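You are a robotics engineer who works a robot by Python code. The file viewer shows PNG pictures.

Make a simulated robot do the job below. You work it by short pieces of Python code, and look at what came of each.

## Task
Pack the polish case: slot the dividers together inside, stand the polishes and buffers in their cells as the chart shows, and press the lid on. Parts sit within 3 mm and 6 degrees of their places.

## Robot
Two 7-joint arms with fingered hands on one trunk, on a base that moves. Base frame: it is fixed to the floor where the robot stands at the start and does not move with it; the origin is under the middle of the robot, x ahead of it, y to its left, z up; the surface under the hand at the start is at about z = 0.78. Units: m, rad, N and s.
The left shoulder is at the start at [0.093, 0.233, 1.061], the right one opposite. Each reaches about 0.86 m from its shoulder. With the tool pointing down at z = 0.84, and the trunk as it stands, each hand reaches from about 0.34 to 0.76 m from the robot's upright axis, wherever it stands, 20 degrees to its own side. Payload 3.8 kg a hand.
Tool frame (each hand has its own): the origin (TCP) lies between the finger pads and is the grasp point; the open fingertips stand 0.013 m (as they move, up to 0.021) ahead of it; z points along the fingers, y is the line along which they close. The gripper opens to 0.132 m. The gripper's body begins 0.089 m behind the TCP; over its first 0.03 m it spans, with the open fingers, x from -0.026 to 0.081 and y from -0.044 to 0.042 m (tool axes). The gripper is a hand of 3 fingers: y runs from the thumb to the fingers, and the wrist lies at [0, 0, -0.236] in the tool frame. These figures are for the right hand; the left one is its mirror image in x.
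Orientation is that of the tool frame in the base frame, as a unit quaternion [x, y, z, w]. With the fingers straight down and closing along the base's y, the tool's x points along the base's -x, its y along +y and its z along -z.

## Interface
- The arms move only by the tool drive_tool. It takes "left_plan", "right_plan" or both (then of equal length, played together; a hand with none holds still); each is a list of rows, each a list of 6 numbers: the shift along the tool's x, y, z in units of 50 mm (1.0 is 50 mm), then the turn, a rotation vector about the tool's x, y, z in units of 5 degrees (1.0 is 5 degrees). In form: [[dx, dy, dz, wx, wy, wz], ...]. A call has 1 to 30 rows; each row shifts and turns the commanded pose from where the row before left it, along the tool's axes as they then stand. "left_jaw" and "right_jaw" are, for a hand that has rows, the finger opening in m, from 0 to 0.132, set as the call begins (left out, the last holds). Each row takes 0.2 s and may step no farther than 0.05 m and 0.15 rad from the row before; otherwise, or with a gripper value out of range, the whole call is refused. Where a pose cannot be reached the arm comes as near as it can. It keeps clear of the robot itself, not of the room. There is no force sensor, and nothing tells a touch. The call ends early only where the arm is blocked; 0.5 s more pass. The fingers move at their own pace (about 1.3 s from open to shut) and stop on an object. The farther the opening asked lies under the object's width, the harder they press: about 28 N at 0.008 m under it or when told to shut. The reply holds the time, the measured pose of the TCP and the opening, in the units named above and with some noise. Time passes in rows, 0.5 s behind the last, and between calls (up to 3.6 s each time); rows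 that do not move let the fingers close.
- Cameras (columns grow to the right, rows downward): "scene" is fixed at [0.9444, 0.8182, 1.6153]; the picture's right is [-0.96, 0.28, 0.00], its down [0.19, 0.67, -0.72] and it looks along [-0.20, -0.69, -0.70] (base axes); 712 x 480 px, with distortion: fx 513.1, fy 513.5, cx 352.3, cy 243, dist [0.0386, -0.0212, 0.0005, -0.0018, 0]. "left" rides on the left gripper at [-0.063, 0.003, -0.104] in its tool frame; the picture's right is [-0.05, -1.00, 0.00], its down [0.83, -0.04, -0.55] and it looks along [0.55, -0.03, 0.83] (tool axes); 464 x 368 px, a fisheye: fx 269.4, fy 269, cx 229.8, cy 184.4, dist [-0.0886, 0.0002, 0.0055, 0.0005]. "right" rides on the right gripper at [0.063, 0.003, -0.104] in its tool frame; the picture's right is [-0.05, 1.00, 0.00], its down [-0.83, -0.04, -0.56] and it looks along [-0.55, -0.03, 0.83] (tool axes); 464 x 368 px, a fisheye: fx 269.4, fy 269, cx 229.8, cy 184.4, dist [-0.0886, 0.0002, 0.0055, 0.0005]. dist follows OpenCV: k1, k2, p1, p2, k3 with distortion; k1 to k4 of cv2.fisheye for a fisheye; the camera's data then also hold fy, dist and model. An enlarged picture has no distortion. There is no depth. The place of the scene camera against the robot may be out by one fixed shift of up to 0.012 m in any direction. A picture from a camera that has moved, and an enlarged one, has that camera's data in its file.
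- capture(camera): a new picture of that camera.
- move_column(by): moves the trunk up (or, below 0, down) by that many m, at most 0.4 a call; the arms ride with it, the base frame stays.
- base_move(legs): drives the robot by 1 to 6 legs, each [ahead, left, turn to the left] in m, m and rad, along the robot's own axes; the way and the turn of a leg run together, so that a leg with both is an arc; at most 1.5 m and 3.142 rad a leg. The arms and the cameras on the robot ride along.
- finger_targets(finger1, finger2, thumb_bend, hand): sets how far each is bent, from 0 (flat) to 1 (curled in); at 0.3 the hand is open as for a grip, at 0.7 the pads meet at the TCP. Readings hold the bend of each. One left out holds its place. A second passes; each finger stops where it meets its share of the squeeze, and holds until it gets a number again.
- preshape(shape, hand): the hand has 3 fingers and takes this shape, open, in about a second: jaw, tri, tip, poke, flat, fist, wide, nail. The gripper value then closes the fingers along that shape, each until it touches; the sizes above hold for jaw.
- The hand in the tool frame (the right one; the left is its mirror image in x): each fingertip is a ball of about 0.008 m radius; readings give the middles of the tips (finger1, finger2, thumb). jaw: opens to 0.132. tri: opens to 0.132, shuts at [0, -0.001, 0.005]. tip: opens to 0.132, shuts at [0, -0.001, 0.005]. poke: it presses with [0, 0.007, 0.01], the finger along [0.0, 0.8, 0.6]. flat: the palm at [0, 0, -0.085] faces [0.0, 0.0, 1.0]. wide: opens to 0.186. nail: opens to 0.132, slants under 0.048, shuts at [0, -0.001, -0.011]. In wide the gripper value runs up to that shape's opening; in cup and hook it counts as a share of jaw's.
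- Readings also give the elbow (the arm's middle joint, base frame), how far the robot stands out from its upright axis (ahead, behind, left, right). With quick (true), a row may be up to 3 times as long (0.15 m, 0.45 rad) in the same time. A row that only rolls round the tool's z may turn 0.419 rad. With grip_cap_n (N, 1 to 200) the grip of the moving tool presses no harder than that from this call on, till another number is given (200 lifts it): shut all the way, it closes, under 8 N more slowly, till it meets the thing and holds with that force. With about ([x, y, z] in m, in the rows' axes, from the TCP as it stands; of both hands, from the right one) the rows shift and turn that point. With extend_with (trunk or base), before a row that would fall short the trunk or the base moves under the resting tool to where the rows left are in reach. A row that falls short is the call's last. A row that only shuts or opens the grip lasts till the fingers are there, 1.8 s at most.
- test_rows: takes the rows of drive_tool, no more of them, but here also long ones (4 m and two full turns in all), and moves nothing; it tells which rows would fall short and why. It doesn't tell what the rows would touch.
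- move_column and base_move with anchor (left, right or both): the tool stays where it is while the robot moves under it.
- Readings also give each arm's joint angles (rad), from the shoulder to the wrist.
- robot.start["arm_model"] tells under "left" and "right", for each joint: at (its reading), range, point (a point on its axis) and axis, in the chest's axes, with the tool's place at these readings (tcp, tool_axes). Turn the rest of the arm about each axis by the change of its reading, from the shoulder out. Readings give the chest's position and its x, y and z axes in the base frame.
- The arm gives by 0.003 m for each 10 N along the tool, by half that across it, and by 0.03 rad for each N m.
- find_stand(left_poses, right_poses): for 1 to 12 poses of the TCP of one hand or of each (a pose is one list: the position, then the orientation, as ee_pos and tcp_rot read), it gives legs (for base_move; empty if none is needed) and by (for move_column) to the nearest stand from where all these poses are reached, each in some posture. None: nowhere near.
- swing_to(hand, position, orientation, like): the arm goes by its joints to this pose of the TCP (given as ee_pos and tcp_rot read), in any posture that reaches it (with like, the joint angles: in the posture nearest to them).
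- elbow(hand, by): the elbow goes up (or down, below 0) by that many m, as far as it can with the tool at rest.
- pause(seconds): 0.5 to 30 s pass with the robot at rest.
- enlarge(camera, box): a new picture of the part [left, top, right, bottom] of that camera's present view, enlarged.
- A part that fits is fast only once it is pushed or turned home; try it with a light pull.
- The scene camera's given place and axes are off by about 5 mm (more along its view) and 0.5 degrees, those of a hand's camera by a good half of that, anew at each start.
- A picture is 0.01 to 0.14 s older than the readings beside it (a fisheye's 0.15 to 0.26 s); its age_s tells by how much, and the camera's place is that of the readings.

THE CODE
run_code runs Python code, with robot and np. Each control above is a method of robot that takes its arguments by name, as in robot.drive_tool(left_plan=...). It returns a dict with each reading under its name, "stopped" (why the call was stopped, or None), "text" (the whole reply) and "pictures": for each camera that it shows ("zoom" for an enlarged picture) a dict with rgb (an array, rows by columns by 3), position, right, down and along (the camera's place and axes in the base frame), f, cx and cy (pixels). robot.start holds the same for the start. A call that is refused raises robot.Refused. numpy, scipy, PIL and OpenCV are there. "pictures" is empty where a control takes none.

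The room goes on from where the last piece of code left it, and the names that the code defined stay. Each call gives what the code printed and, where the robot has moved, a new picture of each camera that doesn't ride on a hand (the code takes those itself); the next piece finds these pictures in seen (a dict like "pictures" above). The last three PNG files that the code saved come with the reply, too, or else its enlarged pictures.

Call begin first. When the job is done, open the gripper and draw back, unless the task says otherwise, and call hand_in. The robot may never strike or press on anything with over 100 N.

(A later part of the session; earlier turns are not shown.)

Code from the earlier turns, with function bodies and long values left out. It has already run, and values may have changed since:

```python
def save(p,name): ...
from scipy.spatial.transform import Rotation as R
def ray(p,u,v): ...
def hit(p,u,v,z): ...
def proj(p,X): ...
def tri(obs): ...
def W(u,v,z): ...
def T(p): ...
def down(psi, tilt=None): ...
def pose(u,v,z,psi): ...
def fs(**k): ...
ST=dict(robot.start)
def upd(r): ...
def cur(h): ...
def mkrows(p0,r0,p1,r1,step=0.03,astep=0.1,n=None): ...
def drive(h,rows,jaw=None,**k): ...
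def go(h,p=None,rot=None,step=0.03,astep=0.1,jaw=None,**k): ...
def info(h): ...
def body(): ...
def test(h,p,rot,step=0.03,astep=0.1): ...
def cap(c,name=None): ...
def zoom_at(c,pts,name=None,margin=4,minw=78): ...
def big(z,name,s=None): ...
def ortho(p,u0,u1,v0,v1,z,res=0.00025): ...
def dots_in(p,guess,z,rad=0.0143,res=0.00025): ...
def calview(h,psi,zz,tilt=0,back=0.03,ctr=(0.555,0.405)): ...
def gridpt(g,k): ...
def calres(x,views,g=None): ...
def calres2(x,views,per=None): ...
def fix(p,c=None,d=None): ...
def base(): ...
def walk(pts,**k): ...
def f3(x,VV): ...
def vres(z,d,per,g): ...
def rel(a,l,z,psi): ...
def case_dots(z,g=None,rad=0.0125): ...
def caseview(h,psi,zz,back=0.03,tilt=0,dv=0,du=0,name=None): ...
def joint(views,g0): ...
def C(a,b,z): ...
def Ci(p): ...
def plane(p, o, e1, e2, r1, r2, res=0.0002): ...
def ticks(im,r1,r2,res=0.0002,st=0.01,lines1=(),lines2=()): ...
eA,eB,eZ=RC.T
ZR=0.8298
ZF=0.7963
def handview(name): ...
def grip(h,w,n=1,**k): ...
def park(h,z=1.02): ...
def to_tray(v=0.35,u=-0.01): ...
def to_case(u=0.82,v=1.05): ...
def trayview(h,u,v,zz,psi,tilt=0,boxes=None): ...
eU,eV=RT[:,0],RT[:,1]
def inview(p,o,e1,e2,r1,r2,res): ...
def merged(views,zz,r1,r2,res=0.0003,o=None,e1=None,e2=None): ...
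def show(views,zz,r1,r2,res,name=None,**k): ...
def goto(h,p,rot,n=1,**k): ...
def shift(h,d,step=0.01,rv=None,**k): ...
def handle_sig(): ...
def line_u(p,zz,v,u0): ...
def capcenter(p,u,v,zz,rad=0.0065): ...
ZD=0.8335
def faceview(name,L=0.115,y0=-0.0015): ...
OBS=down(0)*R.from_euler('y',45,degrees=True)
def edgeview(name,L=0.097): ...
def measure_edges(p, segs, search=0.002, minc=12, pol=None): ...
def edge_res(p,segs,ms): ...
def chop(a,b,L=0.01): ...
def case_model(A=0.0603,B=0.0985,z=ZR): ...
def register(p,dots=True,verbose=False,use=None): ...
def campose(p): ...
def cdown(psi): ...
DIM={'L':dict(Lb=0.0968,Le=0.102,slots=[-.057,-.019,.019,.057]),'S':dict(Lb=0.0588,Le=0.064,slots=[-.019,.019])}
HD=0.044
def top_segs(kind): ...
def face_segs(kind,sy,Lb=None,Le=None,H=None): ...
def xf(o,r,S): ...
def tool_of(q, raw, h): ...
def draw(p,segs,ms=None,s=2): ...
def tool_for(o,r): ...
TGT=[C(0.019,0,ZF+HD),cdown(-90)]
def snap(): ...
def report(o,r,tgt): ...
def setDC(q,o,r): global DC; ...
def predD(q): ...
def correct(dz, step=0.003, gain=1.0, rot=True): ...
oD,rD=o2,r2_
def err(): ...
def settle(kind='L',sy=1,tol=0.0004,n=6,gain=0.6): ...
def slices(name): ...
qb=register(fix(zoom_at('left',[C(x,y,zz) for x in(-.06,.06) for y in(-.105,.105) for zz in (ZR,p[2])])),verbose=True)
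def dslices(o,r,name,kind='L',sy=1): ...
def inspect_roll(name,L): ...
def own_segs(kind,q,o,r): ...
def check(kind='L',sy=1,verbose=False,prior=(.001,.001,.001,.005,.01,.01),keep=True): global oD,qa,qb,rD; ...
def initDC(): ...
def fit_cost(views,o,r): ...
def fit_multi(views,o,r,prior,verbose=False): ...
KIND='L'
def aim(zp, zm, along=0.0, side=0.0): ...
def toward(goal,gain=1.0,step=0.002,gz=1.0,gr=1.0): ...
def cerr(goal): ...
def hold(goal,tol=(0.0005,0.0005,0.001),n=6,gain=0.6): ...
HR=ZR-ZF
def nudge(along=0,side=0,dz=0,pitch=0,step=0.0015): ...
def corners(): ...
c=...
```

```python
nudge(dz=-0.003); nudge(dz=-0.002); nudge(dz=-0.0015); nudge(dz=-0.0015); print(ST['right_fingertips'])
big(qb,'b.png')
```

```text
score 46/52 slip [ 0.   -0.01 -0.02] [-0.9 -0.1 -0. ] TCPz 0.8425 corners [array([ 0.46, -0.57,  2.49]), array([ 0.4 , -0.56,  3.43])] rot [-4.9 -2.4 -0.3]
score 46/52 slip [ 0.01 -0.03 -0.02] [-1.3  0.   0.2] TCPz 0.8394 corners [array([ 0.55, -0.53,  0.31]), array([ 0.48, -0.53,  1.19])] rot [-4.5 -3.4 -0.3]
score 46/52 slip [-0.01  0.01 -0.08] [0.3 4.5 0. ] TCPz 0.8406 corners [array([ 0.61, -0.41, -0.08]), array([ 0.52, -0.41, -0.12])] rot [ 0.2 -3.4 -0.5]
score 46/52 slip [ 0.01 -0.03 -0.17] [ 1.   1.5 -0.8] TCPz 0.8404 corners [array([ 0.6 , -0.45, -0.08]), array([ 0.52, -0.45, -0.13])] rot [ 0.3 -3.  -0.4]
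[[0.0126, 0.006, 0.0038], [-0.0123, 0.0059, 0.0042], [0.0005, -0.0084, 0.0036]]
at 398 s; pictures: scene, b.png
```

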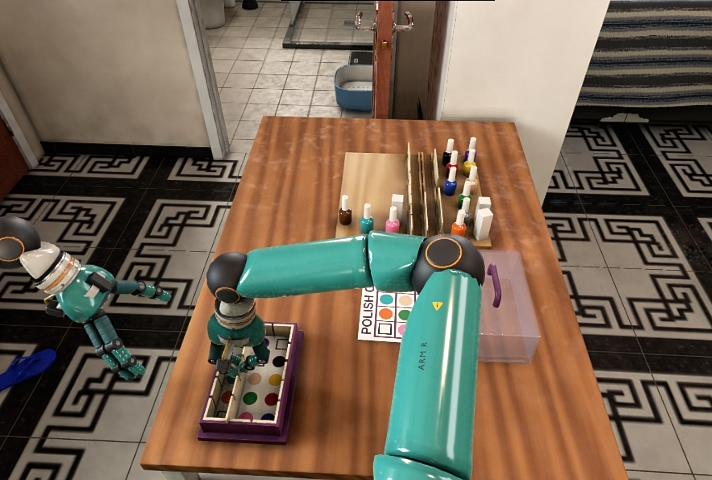

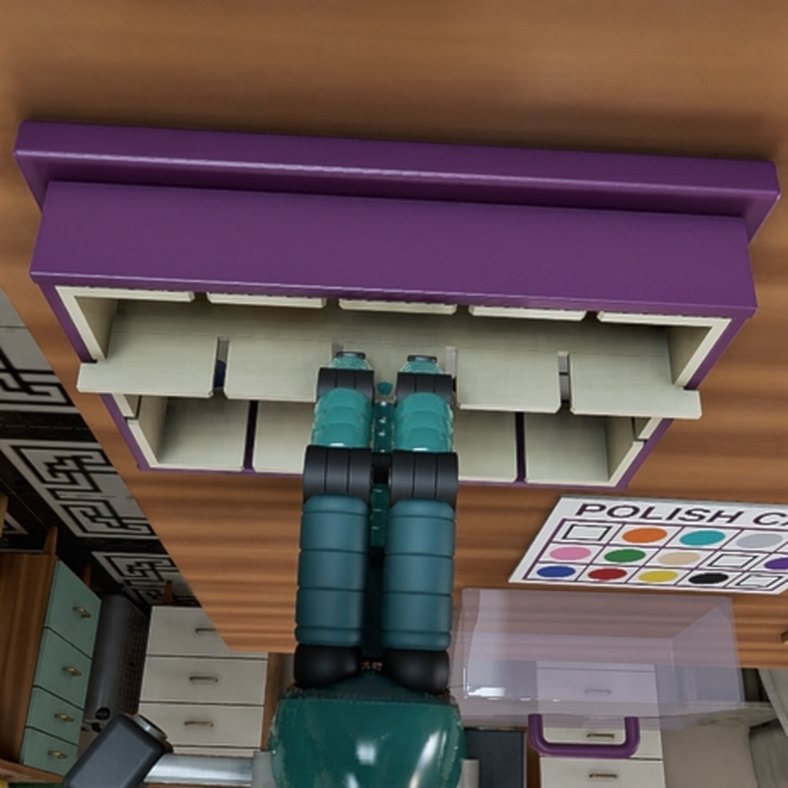

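```python
nudge(dz=0.002,along=0.0003,side=-0.0004)
nudge(dz=0.002)
for i in range(4):
    c=corners()
    if abs(c[:,0].mean())<0.0002: break
    nudge(along=-0.7*c[:,0].mean())
```

```text
score 45/52 slip [-0.02 -0.03  0.08] [-9.2  0.2 -0.1] TCPz 0.8405 corners [array([ 0.36, -0.46, -0.06]), array([ 0.4 , -0.46, -0.14])] rot [  0.4 -12.8   0.2]
score 45/52 slip [ 0.06 -0.01  0.15] [ 5.9 -2.4 -1.1] TCPz 0.8405 corners [array([-0.25, -0.32,  1.32]), array([-0.04, -0.32,  1.59])] rot [-1.4 -4.6  1. ]
score 45/52 slip [-0.05 -0.   -0.03] [ 0.3  0.9 -0.2] TCPz 0.8405 corners [array([-0.26, -0.37,  1.41]), array([-0.04, -0.37,  1.47])] rot [-0.3 -4.4  1.1]
score 46/52 slip [-0.03 -0.01 -0.  ] [0.1 0.5 0.1] TCPz 0.8405 corners [array([-0.26, -0.34,  1.42]), array([-0.04, -0.34,  1.4 ])] rot [ 0.1 -4.1  1.2]
score 46/52 slip [0.01 0.08 0.02] [-7.4  0.9  1.5] TCPz 0.84 corners [array([-0.01,  0.52,  0.72]), array([-0.08,  0.52,  0.52])] rot [  1.  -13.8  -0.3]
score 45/52 slip [ 0.01  0.02 -0.03] [-2.1 -0.4 -0.1] TCPz 0.84 corners [array([0.05, 0.54, 0.69]), array([0.01, 0.54, 0.5 ])] rot [  1.  -15.6  -0.2]
at 404 s; pictures: scene, 909_zoom.png, 913_zoom.png, 915_zoom.png
```

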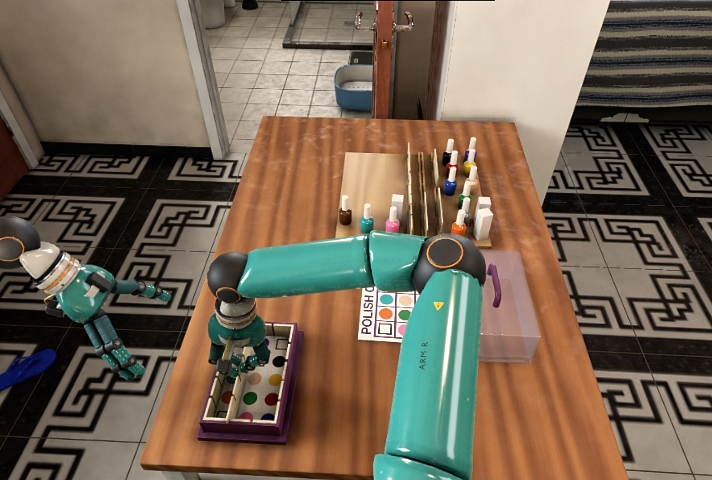

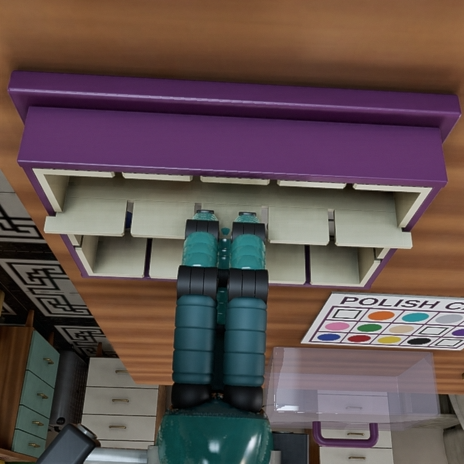

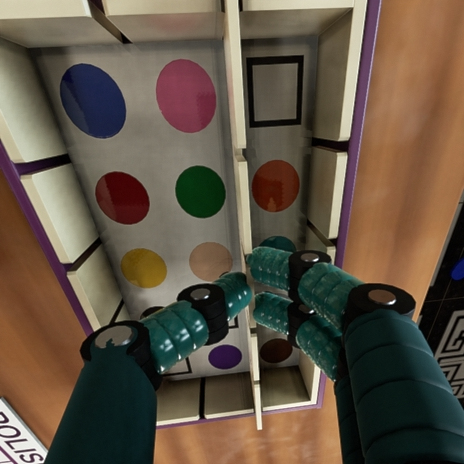

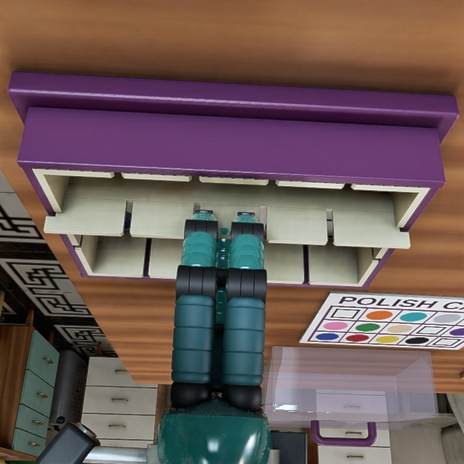

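```python
for i in range(8):
    c=corners(); al=c[:,0].mean(); zz=c[:,2].mean()
    if abs(al)<0.00022 and zz<0.0012: break
    if zz<0.002: nudge(dz=0.003,along=-0.3*al)
    else: nudge(dz=-zz+0.0003,along=-0.4*al)
big(qb,'b.png')
```

```text
score 46/52 slip [ 0.05 -0.09  0.15] [ 7.8 -4.5  0.1] TCPz 0.8438 corners [array([-0.23,  0.47,  3.71]), array([-0.34,  0.47,  4.4 ])] rot [-3.6 -7.8 -0.6]
score 46/52 slip [-0.02 -0.01 -0.07] [-0.1  5.  -1.4] TCPz 0.8398 corners [array([-0.18, -0.04,  0.35]), array([ 0.03, -0.04,  0.07])] rot [ 1.5 -6.4  1.1]
at 407 s; pictures: scene, b.png
```

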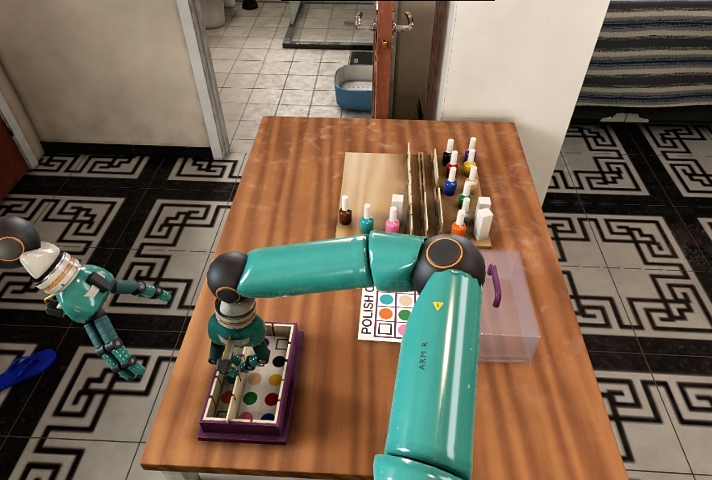

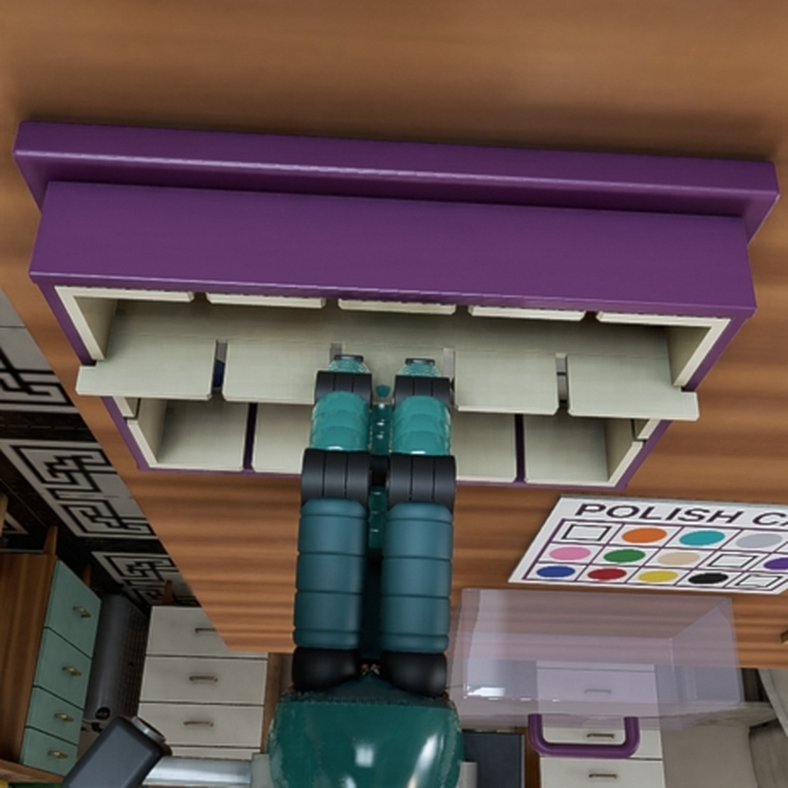

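```python
grip('right',0.014); shift('right',[0,0,0.03],step=0.006)
def verify_div(kind,tgt,name=None):
    upd(robot.pause(seconds=0.5)); p,r=cur('right')
    qa=register(fix(zoom_at('right',[C(x,y,ZR) for x in(-.065,.065) for y in(-.105,.105)])))
    qb=register(fix(zoom_at('left',[C(x,y,zz) for x in(-.06,.06) for y in(-.105,.105) for zz in (ZR,0.85)])))
    return qa,qb
shift('right',[0,0,0.04],step=0.015); qa,qb=verify_div('L',TGT)
r1=(-.115,.115); r2=(0.80,0.85)
im=ticks(plane(qb,TGT[0]*[1,1,0]+eA*0.0015,eB,eZ,r1,r2),r1,r2,lines1=(-.102,-.057,-.019,.019,.057,.102),lines2=(ZF+HD,))
big(im,'a.png')
go('left',W(1.02,0.64,1.0),down(0)*R.from_euler('y',15,degrees=True)); park('left'); go('right',cur('right')[0]*[1,1,0]+[0,0,1.0],down(-90)); park('right')
to_tray()
print(test('right',W(0.5345,0.134,0.93),down(90)))
```

```text
base [-0.087  0.349  0.764] t 430.8
base [-0.013  0.351  0.134] t 432.2
every row is in reach
right fingertips at the last pose, as now bent (base frame): [[0.531, -0.058, 0.925], [0.539, -0.036, 0.925], [0.564, -0.058, 0.926]]
at 432 s; pictures: scene, a.png
```

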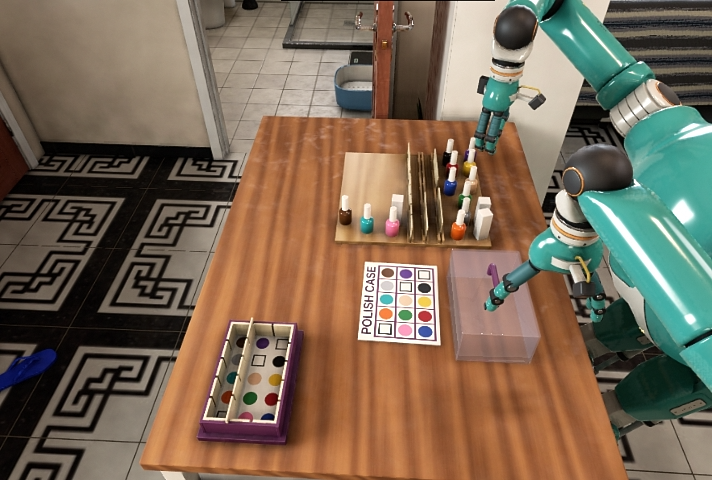

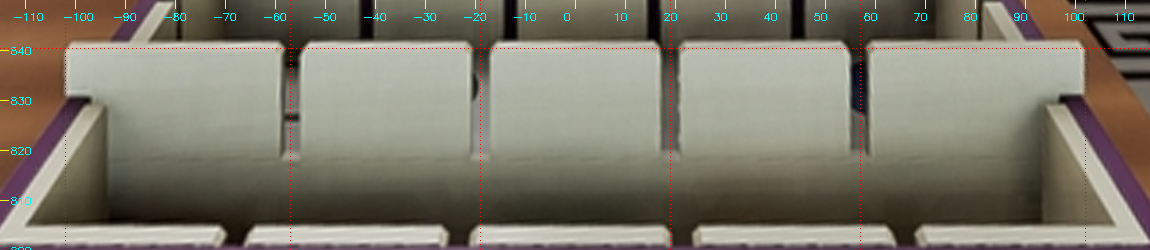

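```python
def hand_caps(g,h='right'):
    # capsules in the tool frame (z along the fingers), mm
    g=g*1000; I=lambda a,b,c: np.interp(g,[3,15,35,60],[a,b,c,c+(c-b)*1.25])
    out=[]
    for x in(-12,12):
        t=(x,g/2+7.5,5); d=(x,I(24.5,30.5,39.3),-I(7.3,7.7,9.3)); p=(x,I(38.7,42.7,49.5),-I(39.3,40,42))
        out+=[(t,d,8.3),(d,p,9.3)]
    t=(0,-(g/2+8.7),4.3); d=(0,-I(23,28.8,36.6),-I(12.4,12.7,13.8)); p=(0,-I(44,48.5,54),-I(39.5,41,43.5))
    out+=[(t,d,8.6),(d,p,10)]
    P=[];Rr=[]
    for a,b,r in out:
        for s_ in np.linspace(0,1,9): P.append(np.array(a)+(np.array(b)-np.array(a))*s_); Rr.append(r)
    return np.array(P)/1000,np.array(Rr)/1000
def sd_box(P,c,half,yaw=0):
    q=R.from_euler('z',-yaw,degrees=True).apply(P-np.array(c)); d=np.abs(q)-half
    return np.linalg.norm(np.clip(d,0,None),axis=1)+np.minimum(d.max(1),0)
def sd_cyl(P,c,r,z0,z1):
    d=np.c_[np.linalg.norm(P[:,:2]-np.array(c),axis=1)-r,np.abs(P[:,2]-(z0+z1)/2)-(z1-z0)/2]
    return np.linalg.norm(np.clip(d,0,None),axis=1)+np.minimum(d.max(1),0)
ZT=0.788; ZCAP=0.866; ZBUF=0.860
BOT=dict(purple=(0.3705,-0.0825),black=(0.4295,-0.0715),yellow=(0.379,-0.029),red=(0.4245,-0.0185),beige=(0.3835,0.0455),blue=(0.434,0.053),green=(0.404,0.108),grey=(0.413,0.169),orange=(0.4285,0.213),pink=(0.5785,0.2095),teal=(0.6365,0.2035),brown=(0.688,0.177))
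BUF=dict(B1=(0.373,0.168,0),B2=(0.376,0.209,20),B3=(0.570,0.169,0))
DIV=dict(L2=(0.536,0.1348,'L'),S1=(0.4675,-0.0153,'S'),S2=(0.4675,0.1527,'S'),S3=(0.502,0.1703,'S'),S4=(0.536,-0.0435,'S'))
def clearance(u,v,z,psi,g,skip=()):
    P,Rr=hand_caps(g); P=(R.from_euler('z',psi,degrees=True)*R.from_quat([0,1,0,0])).apply(P)+[u,v,z]; out={}
    for k,c in BOT.items():
        if k not in skip: out[k]=(np.minimum(sd_cyl(P,c,0.0072,ZT,ZCAP),sd_cyl(P,c,0.015,ZT,0.832))-Rr).min()
    for k,c in BUF.items():
        if k not in skip: out[k]=(sd_box(P,(c[0],c[1],(ZT+ZBUF)/2),(0.0127,0.0127,(ZBUF-ZT)/2),c[2])-Rr).min()
    for k,c in DIV.items():
        if k not in skip: out[k]=(sd_box(P,(c[0],c[1],(ZT+ZD)/2),(0.0015,DIM[c[2]]['Le'],(ZD-ZT)/2))-Rr).min()
    return sorted([(round(float(b)*1000,1),a) for a,b in out.items()])[:3]
for zz in (0.8335,0.8315,0.830): print(zz,clearance(0.5355,0.1348,zz,90,0.009,['L2']),clearance(0.5355,0.1348,zz,-90,0.009,['L2']))
go('right',W(0.50,0.14,0.98),down(30))
goto('right',W(0.5355,0.1348,0.93),down(90),jaw=0.009)
goto('right',W(0.5355,0.1348,0.865),down(90),step=0.015); info('right')
def rackview(name,u0,v0):
    upd(robot.pause(seconds=0.5)); p,r=cur('right')
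    z=fix(zoom_at('right',[W(u0+a,v0+b,ZD) for a in(-0.04,0.04) for b in(-0.105,0.105)]))
    r1=(v0-0.115,v0+0.115); r2=(u0-0.04,u0+0.04); t=T(p); tips=[T(p+r.apply(x)) for x in ST['right_fingertips']]
    big(ticks(plane(z,W(0,0,ZD),eV,eU,r1,r2),r1,r2,lines1=(t[1],),lines2=(t[0],)),name)
    print('tcp',t,'line',[(dv,line_u(z,ZD,v0+dv,u0)) for dv in(-0.078,-0.045,0.045,0.078)])
    return z
z=rackview('a.png',0.5355,0.1348)
```

```text
0.8335 [(-0.6, 'S3'), (11.5, 'B3'), (29.6, 'S2')] [(0.2, 'B3'), (3.9, 'S3'), (30.2, 'S2')]
0.8315 [(-2.2, 'S3'), (11.5, 'B3'), (28.9, 'S2')] [(0.2, 'B3'), (2.2, 'S3'), (29.0, 'S2')]
0.83 [(-3.3, 'S3'), (11.5, 'B3'), (28.3, 'S2')] [(0.2, 'B3'), (0.9, 'S3'), (28.1, 'S2')]
right T [0.5338 0.1346 0.8664] yaw 90.38 z [-0.0088  0.0013 -1.    ] gap 0.0093 q [2.059, 1.23, -1.429, 1.676, 1.759, -1.51, -2.25]
tcp [0.5338 0.1347 0.8664] line [(-0.078, np.float64(0.5375)), (-0.045, np.float64(0.5375)), (0.045, np.float64(0.5376)), (0.078, np.float64(0.5377))]
at 440 s; pictures: scene, a.png
```

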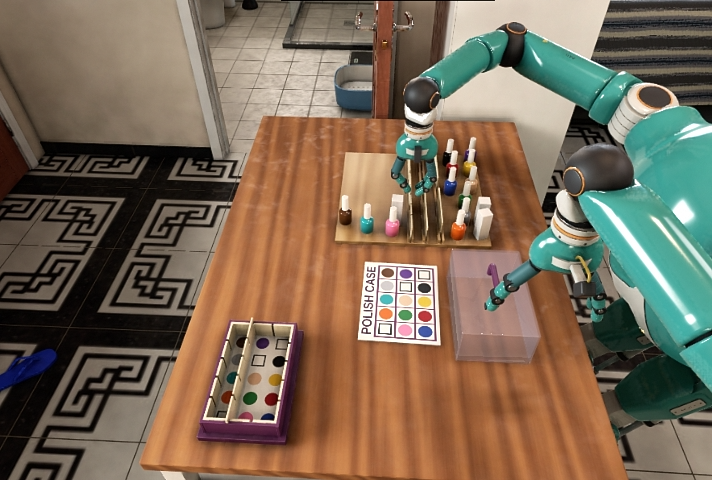

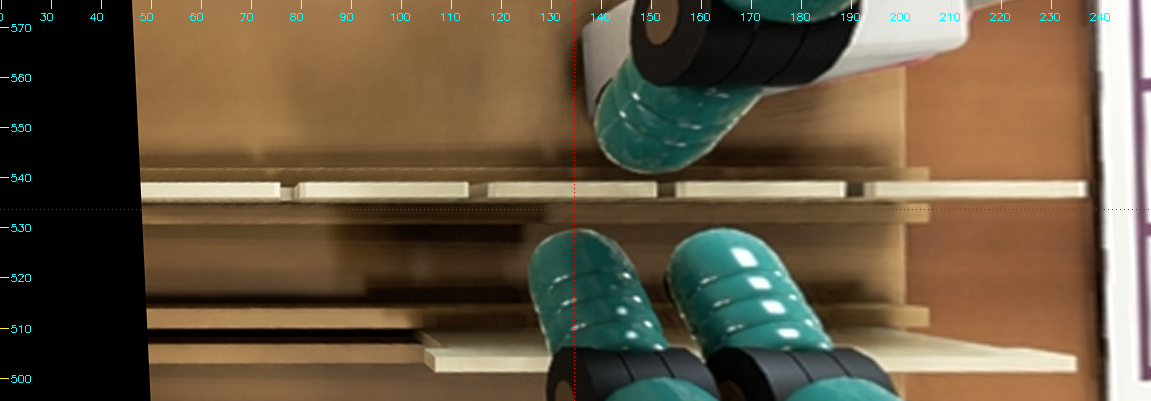

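```python
p,r=cur('right'); t=T(p)
drive('right',mkrows(p,r,W(0.5372,0.1345,0.848),down(90),0.006,0.01),jaw=0.007)
z=rackview('a.png',0.5355,0.1348); info('right')
```

```text
tcp [0.539  0.1344 0.8478] line [(-0.078, None), (-0.045, np.float64(0.5372)), (0.045, np.float64(0.537)), (0.078, np.float64(0.537))]
right T [0.539  0.1344 0.8478] yaw 89.8 z [ 0.0012  0.0016 -1.    ] gap 0.006 q [2.026, 1.22, -1.436, 1.676, 1.728, -1.473, -2.239]
at 442 s; pictures: scene, a.png
```

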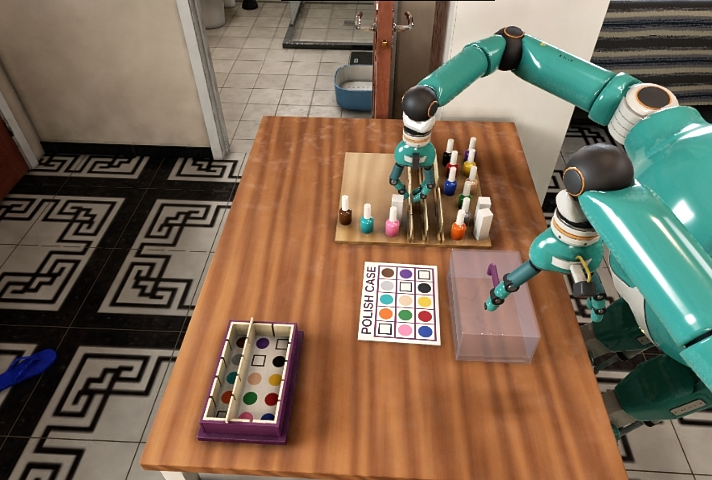

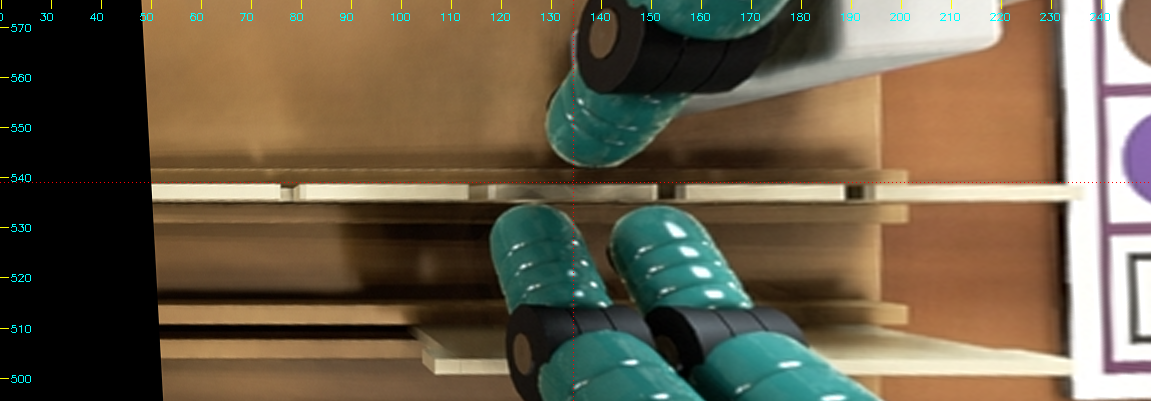

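```python
shift('right',W(-0.0008,0,-0.016),step=0.004); print(T(cur('right')[0])); cap('right','a.png')
shift('right',W(-0.002,0,0),step=0.001,jaw=0.0); grip('right',0.0,2); info('right'); print(ST['right_fingertips'])
shift('right',[0,0,0.016],step=0.004); shift('right',[0,0,0.05],step=0.01); info('right'); print(ST['right_fingertips'])
cap('right','b.png')
```

```text
[0.5377 0.1346 0.8315]
right T [0.5347 0.1339 0.8308] yaw 89.8 z [ 0.0012  0.0016 -1.    ] gap 0.0004 q [1.995, 1.22, -1.442, 1.693, 1.705, -1.443, -2.227]
[[0.0122, 0.0074, 0.0052], [-0.012, 0.0066, 0.0044], [0.0001, -0.0071, 0.0034]]
right T [0.5346 0.1346 0.8968] yaw 89.8 z [ 0.0012  0.0016 -1.    ] gap 0.0004 q [2.08, 1.234, -1.388, 1.665, 1.777, -1.566, -2.243]
[[0.0122, 0.0074, 0.0052], [-0.012, 0.0066, 0.0044], [0.0001, -0.0071, 0.0034]]
at 447 s; pictures: scene, a.png, b.png
```

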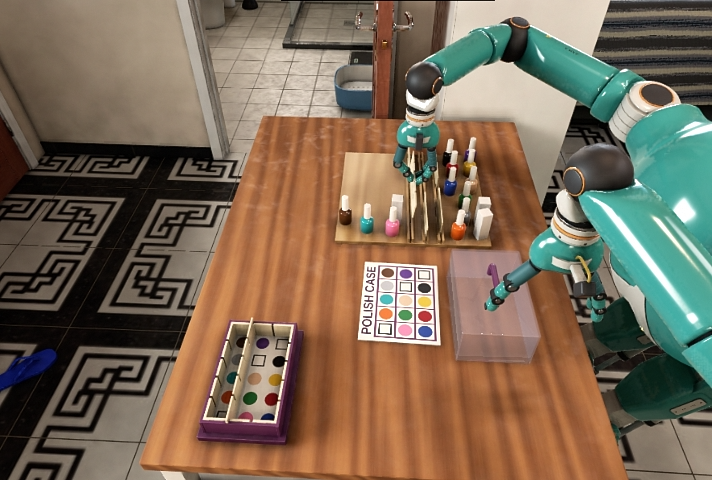

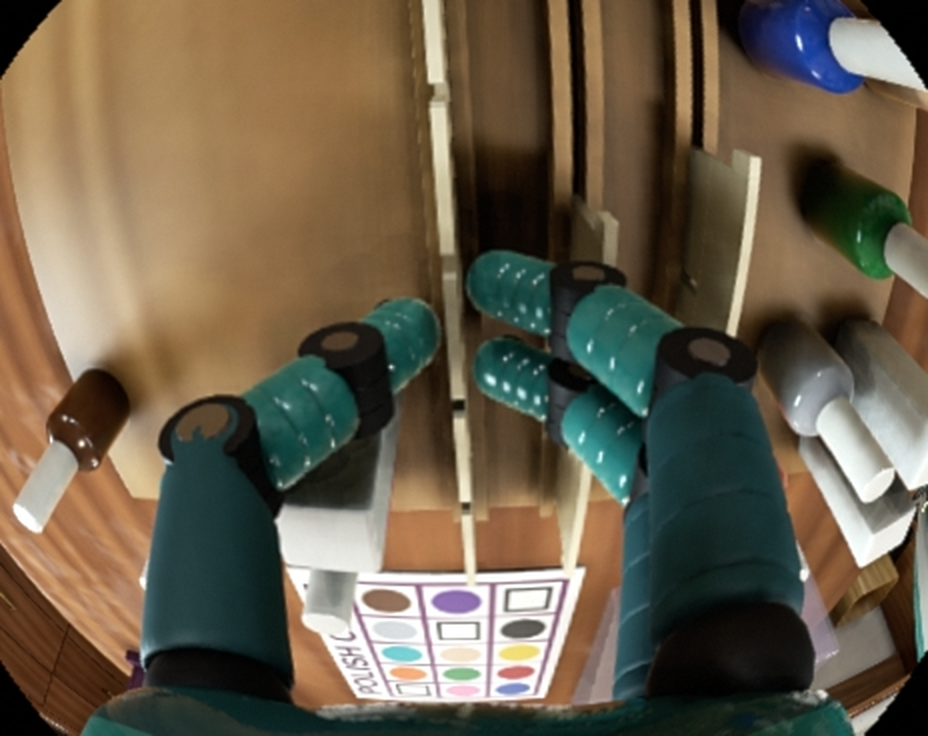

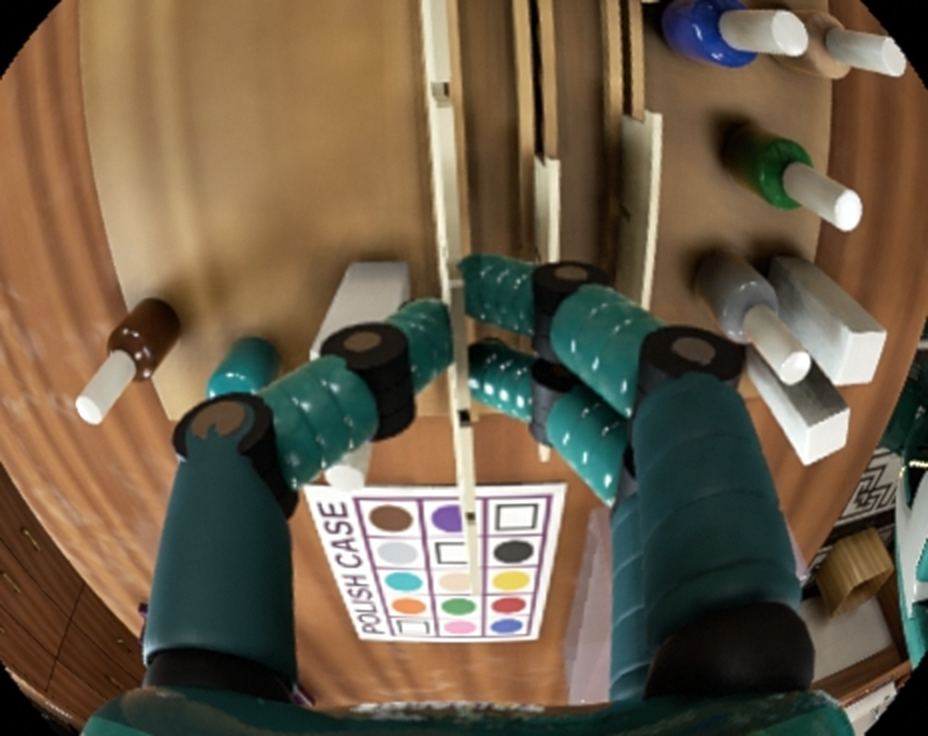

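```python
def carry():
    p,r=cur('right'); go('right',p*[1,1,0]+[0,0,1.0],r,step=0.015)
    go('right',W(0.42,0.18,1.0),down(0),step=0.02,astep=0.08)
    return to_case()
def inspect_roll(name,L):
    go('right',W(0.80,0.64,0.98),down(-180),step=0.02,astep=0.08)
    go('left',W(1.02,0.64,0.97),down(0)*R.from_euler('y',20,degrees=True))
    go('left',W(0.97,0.64,0.93),OBS); upd(robot.pause(seconds=1))
    return edgeview(name,L)
carry(); ze=inspect_roll('a.png',0.0968); print(ST['right_fingertips'])
p,r=cur('right'); m=r.as_matrix()
zr=fix(zoom_at('right',[p+r.apply([a,b,0]) for a in(-.11,.085) for b in(-.05,.05)]))
r1=(-.115,.115); r2=(-.02,.02)
big(ticks(plane(zr,p-m[:,2]*0.002,m[:,0],m[:,1],r1,r2),r1,r2,lines1=(-.102,-.057,-.019,.019,.057),lines2=(0,)),'b.png')
```

```text
base [  0.811   1.111 -89.82 ] t 467.9
base [  0.817   1.051 -90.336] t 469.4
cam in tool [ 0.2826 -0.0002  0.0226]
[[0.0123, 0.0053, 0.004], [-0.0115, 0.0068, 0.0043], [0.0001, -0.0071, 0.0034]]
at 478 s; pictures: scene, a.png, b.png
```

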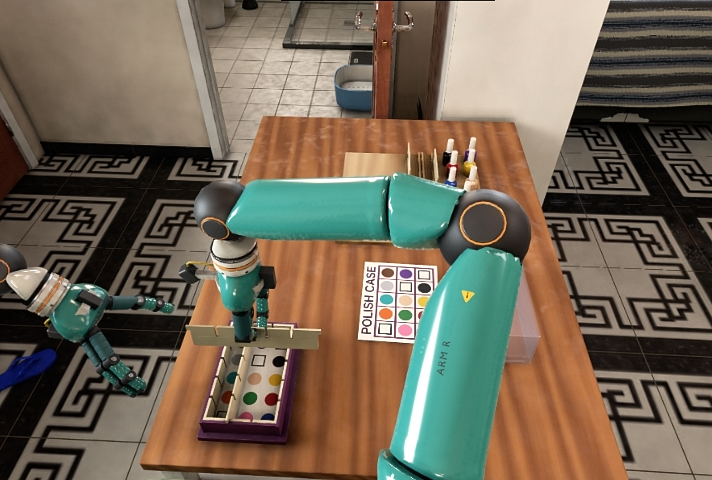

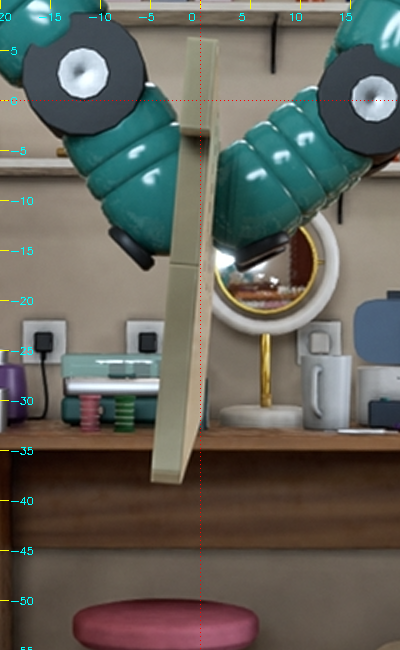

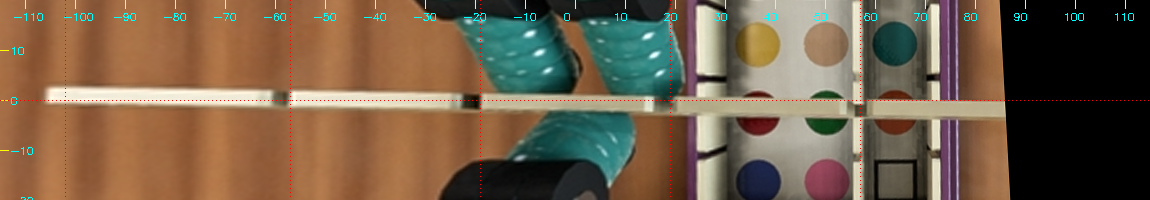

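```python
DH=[np.array([-0.001,-0.0003,-0.004]),R.from_rotvec(np.radians([4.8,0.8,-0.9]))]
TGT=[C(-0.019,0,ZF+HD),cdown(-90)]; KIND='L'; SY=1
go('left',W(0.98,0.615,0.93),down(0)*R.from_euler('y',35,degrees=True))
go('right',C(-0.019,0,0.96),cdown(-90),step=0.02,astep=0.08)
goto('right',*tool_for(TGT[0]+[0,0,0.05],TGT[1]),step=0.01); upd(robot.pause(seconds=0.5))
initDC(); check(prior=(.002,.002,.002,.003,.02,.02)); check(verbose=True); dslices(oD,rD,'a.png')
```

```text
score 43/53 slip [-0.77  0.65  1.18] [ 2.3 -9.2  7.1] TCPz 0.8867 corners [array([ 1.29,  0.39, 49.41]), array([-0.68,  0.41, 51.68])] rot [-11.7   6.7 -10.2]
reg 24 3 d [-0.15  0.24 -1.45 -0.34 -0.34  1.61] med 1.9e-05
reg 20 0 d [ 0.02 -0.3   0.17 -0.46 -0.15  0.52] med 2.2e-05
score 53/77 fit [ 0.01 -0.01 -0.01 -0.99 -0.08 -0.14]
   [ 0.1  0.1  0.1  0.2 -0.1 -0.1 -0.  -0.   0.5  0.5  0.5 -0.  -0.  -0.   0.7 -0.1 -0.1  0.1 -0.  -0.  -0.1  0.   0.1 -0.1 -0.1  0.1 -0.  -1.  -0.   0.  -0.3
 -0.4 -0.4]
   [-0.   0.1  0.3  0.1  0.4  0.3  0.1  0.5  0.1  0.1  0.4  0.   0.3  0.1 -0.  -0.9  0.   0.1 -1.1 -0.   0.2 -0.1  0.  -0.   0.  -0.   0.  -0.  -0.  -0.1 -0.1
 -0.2 -0.2 -0.2 -0.1 -0.1 -0.1 -0.2 -0.2]
slip [-0.04  0.01 -0.07] [-7.4  0.   0.8] TCPz 0.8867 corners [array([ 1.71,  0.37, 49.47]), array([-0.41,  0.4 , 51.73])] rot [-11.6  -0.8 -10.9]
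at 487 s; pictures: scene, a.png
```

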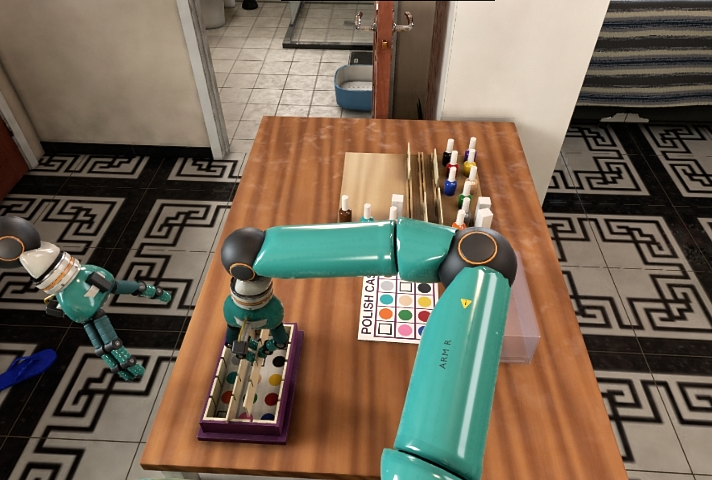

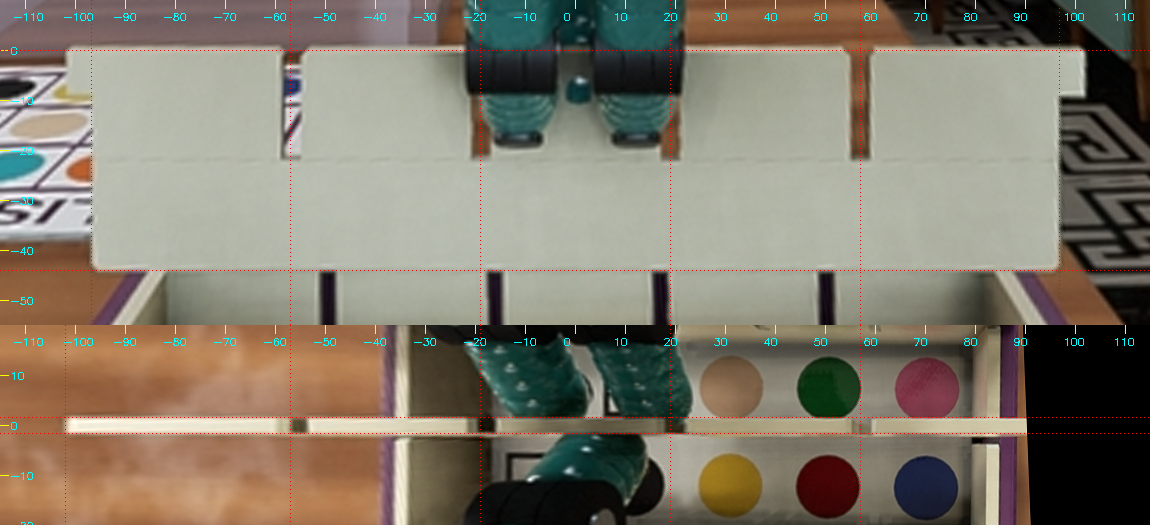

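```python
_check=check
def check(kind='L',sy=1,**k):
    global SLIP
    old=[DC[0].copy(),DC[1]]; _check(kind,sy,**k); SLIP=(old[1].inv()*DC[1]).as_rotvec()
def toward(goal,gain=1.0,step=0.002,gz=1.0,gr=1.0):
    p,r=cur('right'); b0=oD+rD.apply([0,0,HD]); b1=goal[0]+goal[1].apply([0,0,HD])
    rv=(rD.inv()*goal[1]).as_rotvec(); rv=np.where(np.abs(rv)<[0.009,0.006,0.002],0,rv)
    d=(b1-b0)*[gain,gain,gz]; dR=R.from_rotvec(rD.apply(rv)*gr)
    drive('right',mkrows(p,r,b0+d+dR.apply(p-b0),dR*r,step,0.01))
    check(KIND,SY)
def slipped(): 
    b=abs(SLIP[1])>0.006 or abs(SLIP[0])>0.014 or abs(SLIP[2])>0.006
    if b: print('SLIP!')
    return b
def enter_long():
    g=aim(HR+0.009,HR+0.004,0.0013); toward(g)
    if not hold(g,(0.0007,0.0005,0.0012)): return 'no hold'
    for i in range(6):
        c=corners()
        if c[1,2]<HR-0.0022: break
        nudge(along=-0.4*(c[1,0]-0.0013),side=-0.5*c[1,1],dz=-0.002)
        if slipped(): return 'slip on entry'
    for i in range(6):
        c=corners()
        if c[0,0]<0.0002 and abs(c[0,1])<0.0006: return 'ready'
        nudge(along=-0.6*(c[0,0]+0.0002),side=-0.5*c[0,1])
    return 'not ready'
res=enter_long(); print(res); big(qb,'b.png')
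```

```text
score 57/77 slip [0.08 0.04 0.02] [-0.  -2.4  1.6] TCPz 0.8775 corners [array([ 0.23,  1.56, 42.85]), array([-0.52,  1.62, 38.31])] rot [23.5  2.2 -3.8]
score 56/77 slip [ 0.01 -0.04  0.07] [-0.1 -0.7  0.2] TCPz 0.8768 corners [array([-0.07,  0.76, 42.2 ]), array([ 0.81,  0.81, 37.77])] rot [22.9  2.2  4.5]
score 56/77 slip [-0.03  0.01 -0.05] [ 0.1  0.9 -0.1] TCPz 0.8787 corners [array([-0.12,  0.7 , 43.25]), array([ 0.78,  0.75, 38.71])] rot [23.4  1.4  4.6]
score 57/77 slip [ 0.03 -0.01  0.  ] [-1.2 -1.2 -0.2] TCPz 0.8766 corners [array([-0.29,  0.63, 41.98]), array([-1.02,  0.68, 37.64])] rot [22.4  0.5 -3.8]
score 56/77 slip [-0.04  0.02 -0.02] [ 0.7  0.8 -0.1] TCPz 0.8769 corners [array([ 0.8 ,  0.73, 42.99]), array([ 0.05,  0.79, 38.53])] rot [23.   0.7 -3.8]
score 55/77 slip [ 0.01 -0.01 -0.06] [-0.9 -0.1  0. ] TCPz 0.8775 corners [array([-0.26,  1.54, 42.94]), array([-1.05,  1.59, 38.51])] rot [22.9 -0.1 -4. ]
score 56/77 slip [ 0.1  -0.02  0.03] [-0.4 -1.2 -0.2] TCPz 0.8754 corners [array([-1.15,  1.71, 41.62]), array([-0.2 ,  1.76, 37.38])] rot [21.9  0.   4.9]
no hold
at 496 s; pictures: scene, b.png
```

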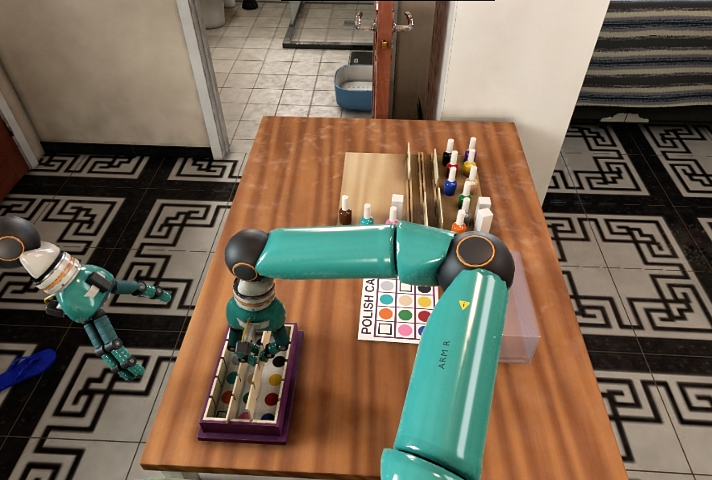

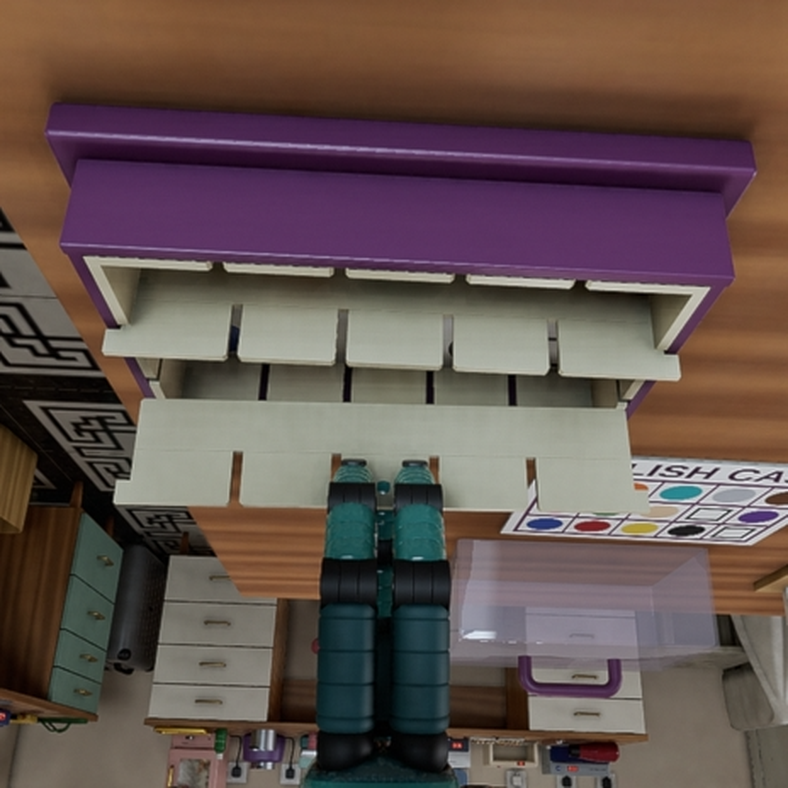

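```python
def toward(goal,gain=1.0,step=0.002,gz=1.0,gr=1.0):
    p,r=cur('right'); b0=oD+rD.apply([0,0,HD]); b1=goal[0]+goal[1].apply([0,0,HD])
    rv=(rD.inv()*goal[1]).as_rotvec(); rv=np.where(np.abs(rv)<[0.009,0.006,0.005],0,rv)
    d=(b1-b0)*[gain,gain,gz]; dR=R.from_rotvec(rD.apply(rv)*gr)
    drive('right',mkrows(p,r,b0+d+dR.apply(p-b0),dR*r,step,0.01))
    check(KIND,SY)
def enter2():
    for i in range(7):
        c=corners()
        if c[1,2]<HR-0.0022: break
        ok=abs(c[1,1])<0.00075 or c[1,2]>HR+0.003
        nudge(along=-0.4*(c[1,0]-0.0013),side=-0.5*(0.7*c[1,1]+0.3*c[0,1]),dz=-0.002 if ok else 0)
        if slipped(): return 'slip on entry'
    for i in range(6):
        c=corners()
        if c[0,0]<0.0003 and abs(c[0,1])<0.0006: return 'ready'
        nudge(along=-0.6*(c[0,0]+0.0002),side=-0.5*c[0,1])
    return 'not ready'
res=enter2(); print(res); big(qb,'b.png')
```

```text
score 59/77 slip [-0.09  0.02  0.09] [2.  1.6 0.6] TCPz 0.8744 corners [array([ 0.05,  0.89, 40.06]), array([ 0.95,  0.95, 35.45])] rot [23.8  1.6  4.7]
score 58/77 slip [-0.05 -0.01 -0.04] [-1.5  0.  -0.5] TCPz 0.8745 corners [array([-0.94,  0.78, 39.97]), array([-0.08,  0.83, 35.44])] rot [23.4  1.1  4.5]
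score 49/66 slip [0.04 0.1  0.03] [ 2.3  2.7 -4. ] TCPz 0.8708 corners [array([-1.31,  1.82, 37.58]), array([ 0.36,  1.9 , 32.52])] rot [26.1  3.3  8.7]
score 45/62 slip [ 0.07  0.03 -0.07] [ 1.6 -5.1  5.1] TCPz 0.8696 corners [array([-0.34,  1.65, 35.73]), array([ 0.33,  1.69, 31.69])] rot [20.9  4.7  3.5]
score 46/61 slip [-0.1  -0.01  0.23] [-0.8  5.5 -1.6] TCPz 0.867 corners [array([-0.67,  1.65, 33.88]), array([ 0.35,  1.72, 28.76])] rot [26.4  3.2  5.3]
score 47/61 slip [ 0.06  0.03 -0.01] [ 5.1 -0.6  8.5] TCPz 0.8661 corners [array([ 1.07,  0.17, 33.88]), array([ 0.3 ,  0.24, 28.78])] rot [26.4  9.7 -3.9]
score 45/61 slip [-0.   -0.02  0.02] [-4.8 -0.5 -7.6] TCPz 0.8675 corners [array([-0.49,  0.04, 33.73]), array([ 0.35,  0.11, 28.79])] rot [25.5  4.8  4.4]
ready
at 504 s; pictures: scene, b.png
```

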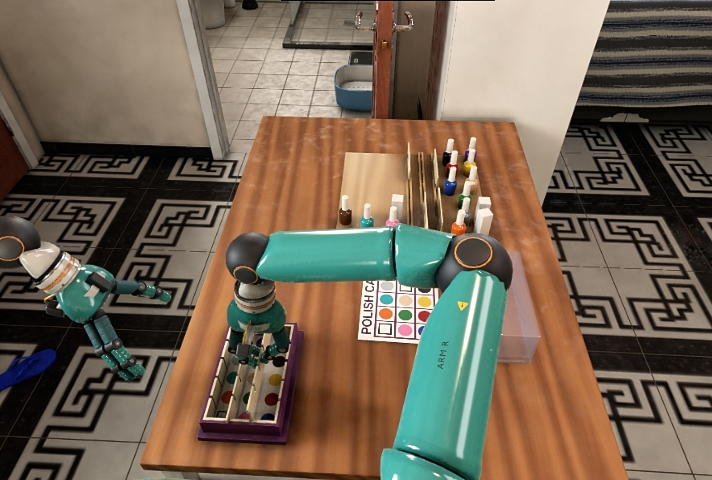

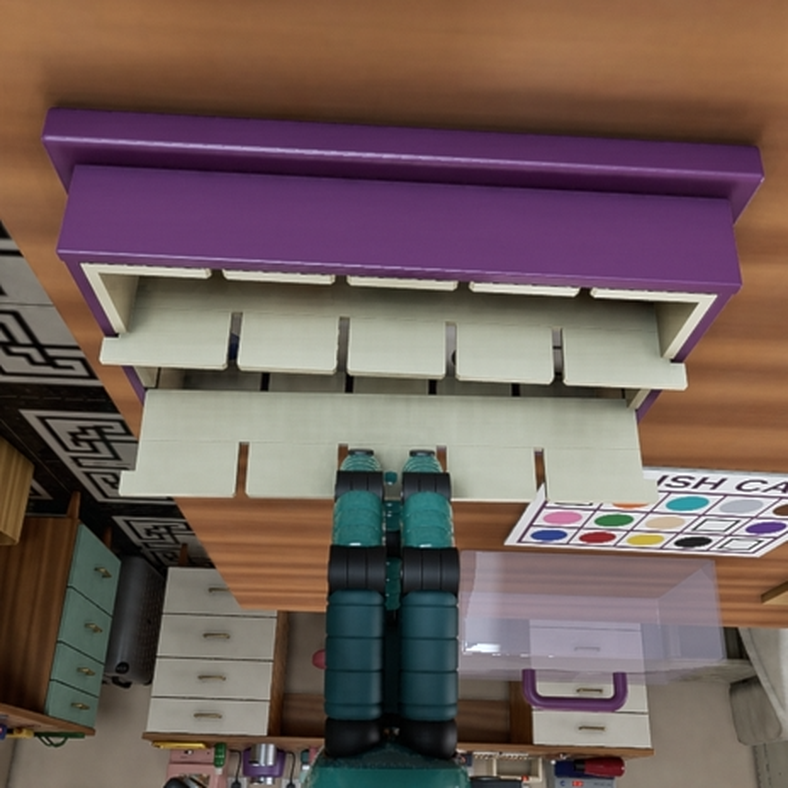

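```python
def slide_down(zend,maxn=10,dz=0.005):
    for i in range(maxn):
        c=corners(); z0=c[:,2].mean()
        if z0<zend+0.0008: return 'down'
        pit=(c[0,2]-c[1,2])/(2*DIM[KIND]['Lb']); d=min(dz,z0-zend)
        nudge(along=-0.5*c[:,0].mean(),side=-0.4*c[:,1].mean(),dz=-d,pitch=-0.5*pit if abs(pit)>0.005 else 0,step=0.0025)
        if z0-corners()[:,2].mean()<d-0.002: return 'resisting'
    return 'more'
nudge(along=-0.0001,side=0.0001,dz=-0.0015,pitch=-0.010)
if corners()[0,2]<HR-0.001:
    nudge(dz=-0.002,pitch=-0.008)
    print(slide_down(0.0003))
big(qb,'b.png')
```

```text
score 45/60 slip [-0.   -0.01  0.07] [-1.5  1.4 -0.2] TCPz 0.8662 corners [array([-0.49, -0.26, 31.81]), array([ 0.39, -0.23, 28.35])] rot [17.9  1.6  4.5]
score 46/59 slip [-0.    0.01 -0.09] [-0.4 -2.1  0.4] TCPz 0.8643 corners [array([-0.44,  0.08, 28.73]), array([ 0.38,  0.08, 27.38])] rot [7.  1.3 4.3]
score 45/58 slip [-0.1   0.03  0.07] [ 0.9  2.6 -0.3] TCPz 0.8598 corners [array([-0.47,  0.03, 23.84]), array([ 0.38,  0.04, 22.04])] rot [9.3 1.5 4.4]
score 41/56 slip [ 0.   -0.04 -0.03] [-2.4  0.3 -0.7] TCPz 0.8551 corners [array([-0.39, -0.44, 18.21]), array([ 0.44, -0.44, 17.92])] rot [ 1.5 -1.   4.3]
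score 41/54 slip [0.05 0.   0.05] [-1.6  0.5  1.4] TCPz 0.8493 corners [array([-0.38,  0.24, 13.07]), array([ 0.14,  0.24, 12.63])] rot [ 2.3 -1.6  2.7]
score 41/52 slip [-0.03 -0.06 -0.66] [ 3.8 -1.7  3.1] TCPz 0.8441 corners [array([0.45, 0.14, 8.27]), array([0.4 , 0.14, 8.22])] rot [ 0.3  2.1 -0.3]
score 41/52 slip [ 0.02 -0.01  0.59] [-0.6 -0.8 -0.2] TCPz 0.8402 corners [array([0.44, 0.21, 2.95]), array([0.48, 0.21, 3.18])] rot [-1.2  0.5  0.2]
score 39/52 slip [-0.    0.03  0.07] [-3.1  1.2 -0.3] TCPz 0.8364 corners [array([ 0.47,  0.02, -0.09]), array([ 0.55,  0.02, -0.14])] rot [ 0.3 -1.9  0.5]
down
at 515 s; pictures: scene, b.png
```

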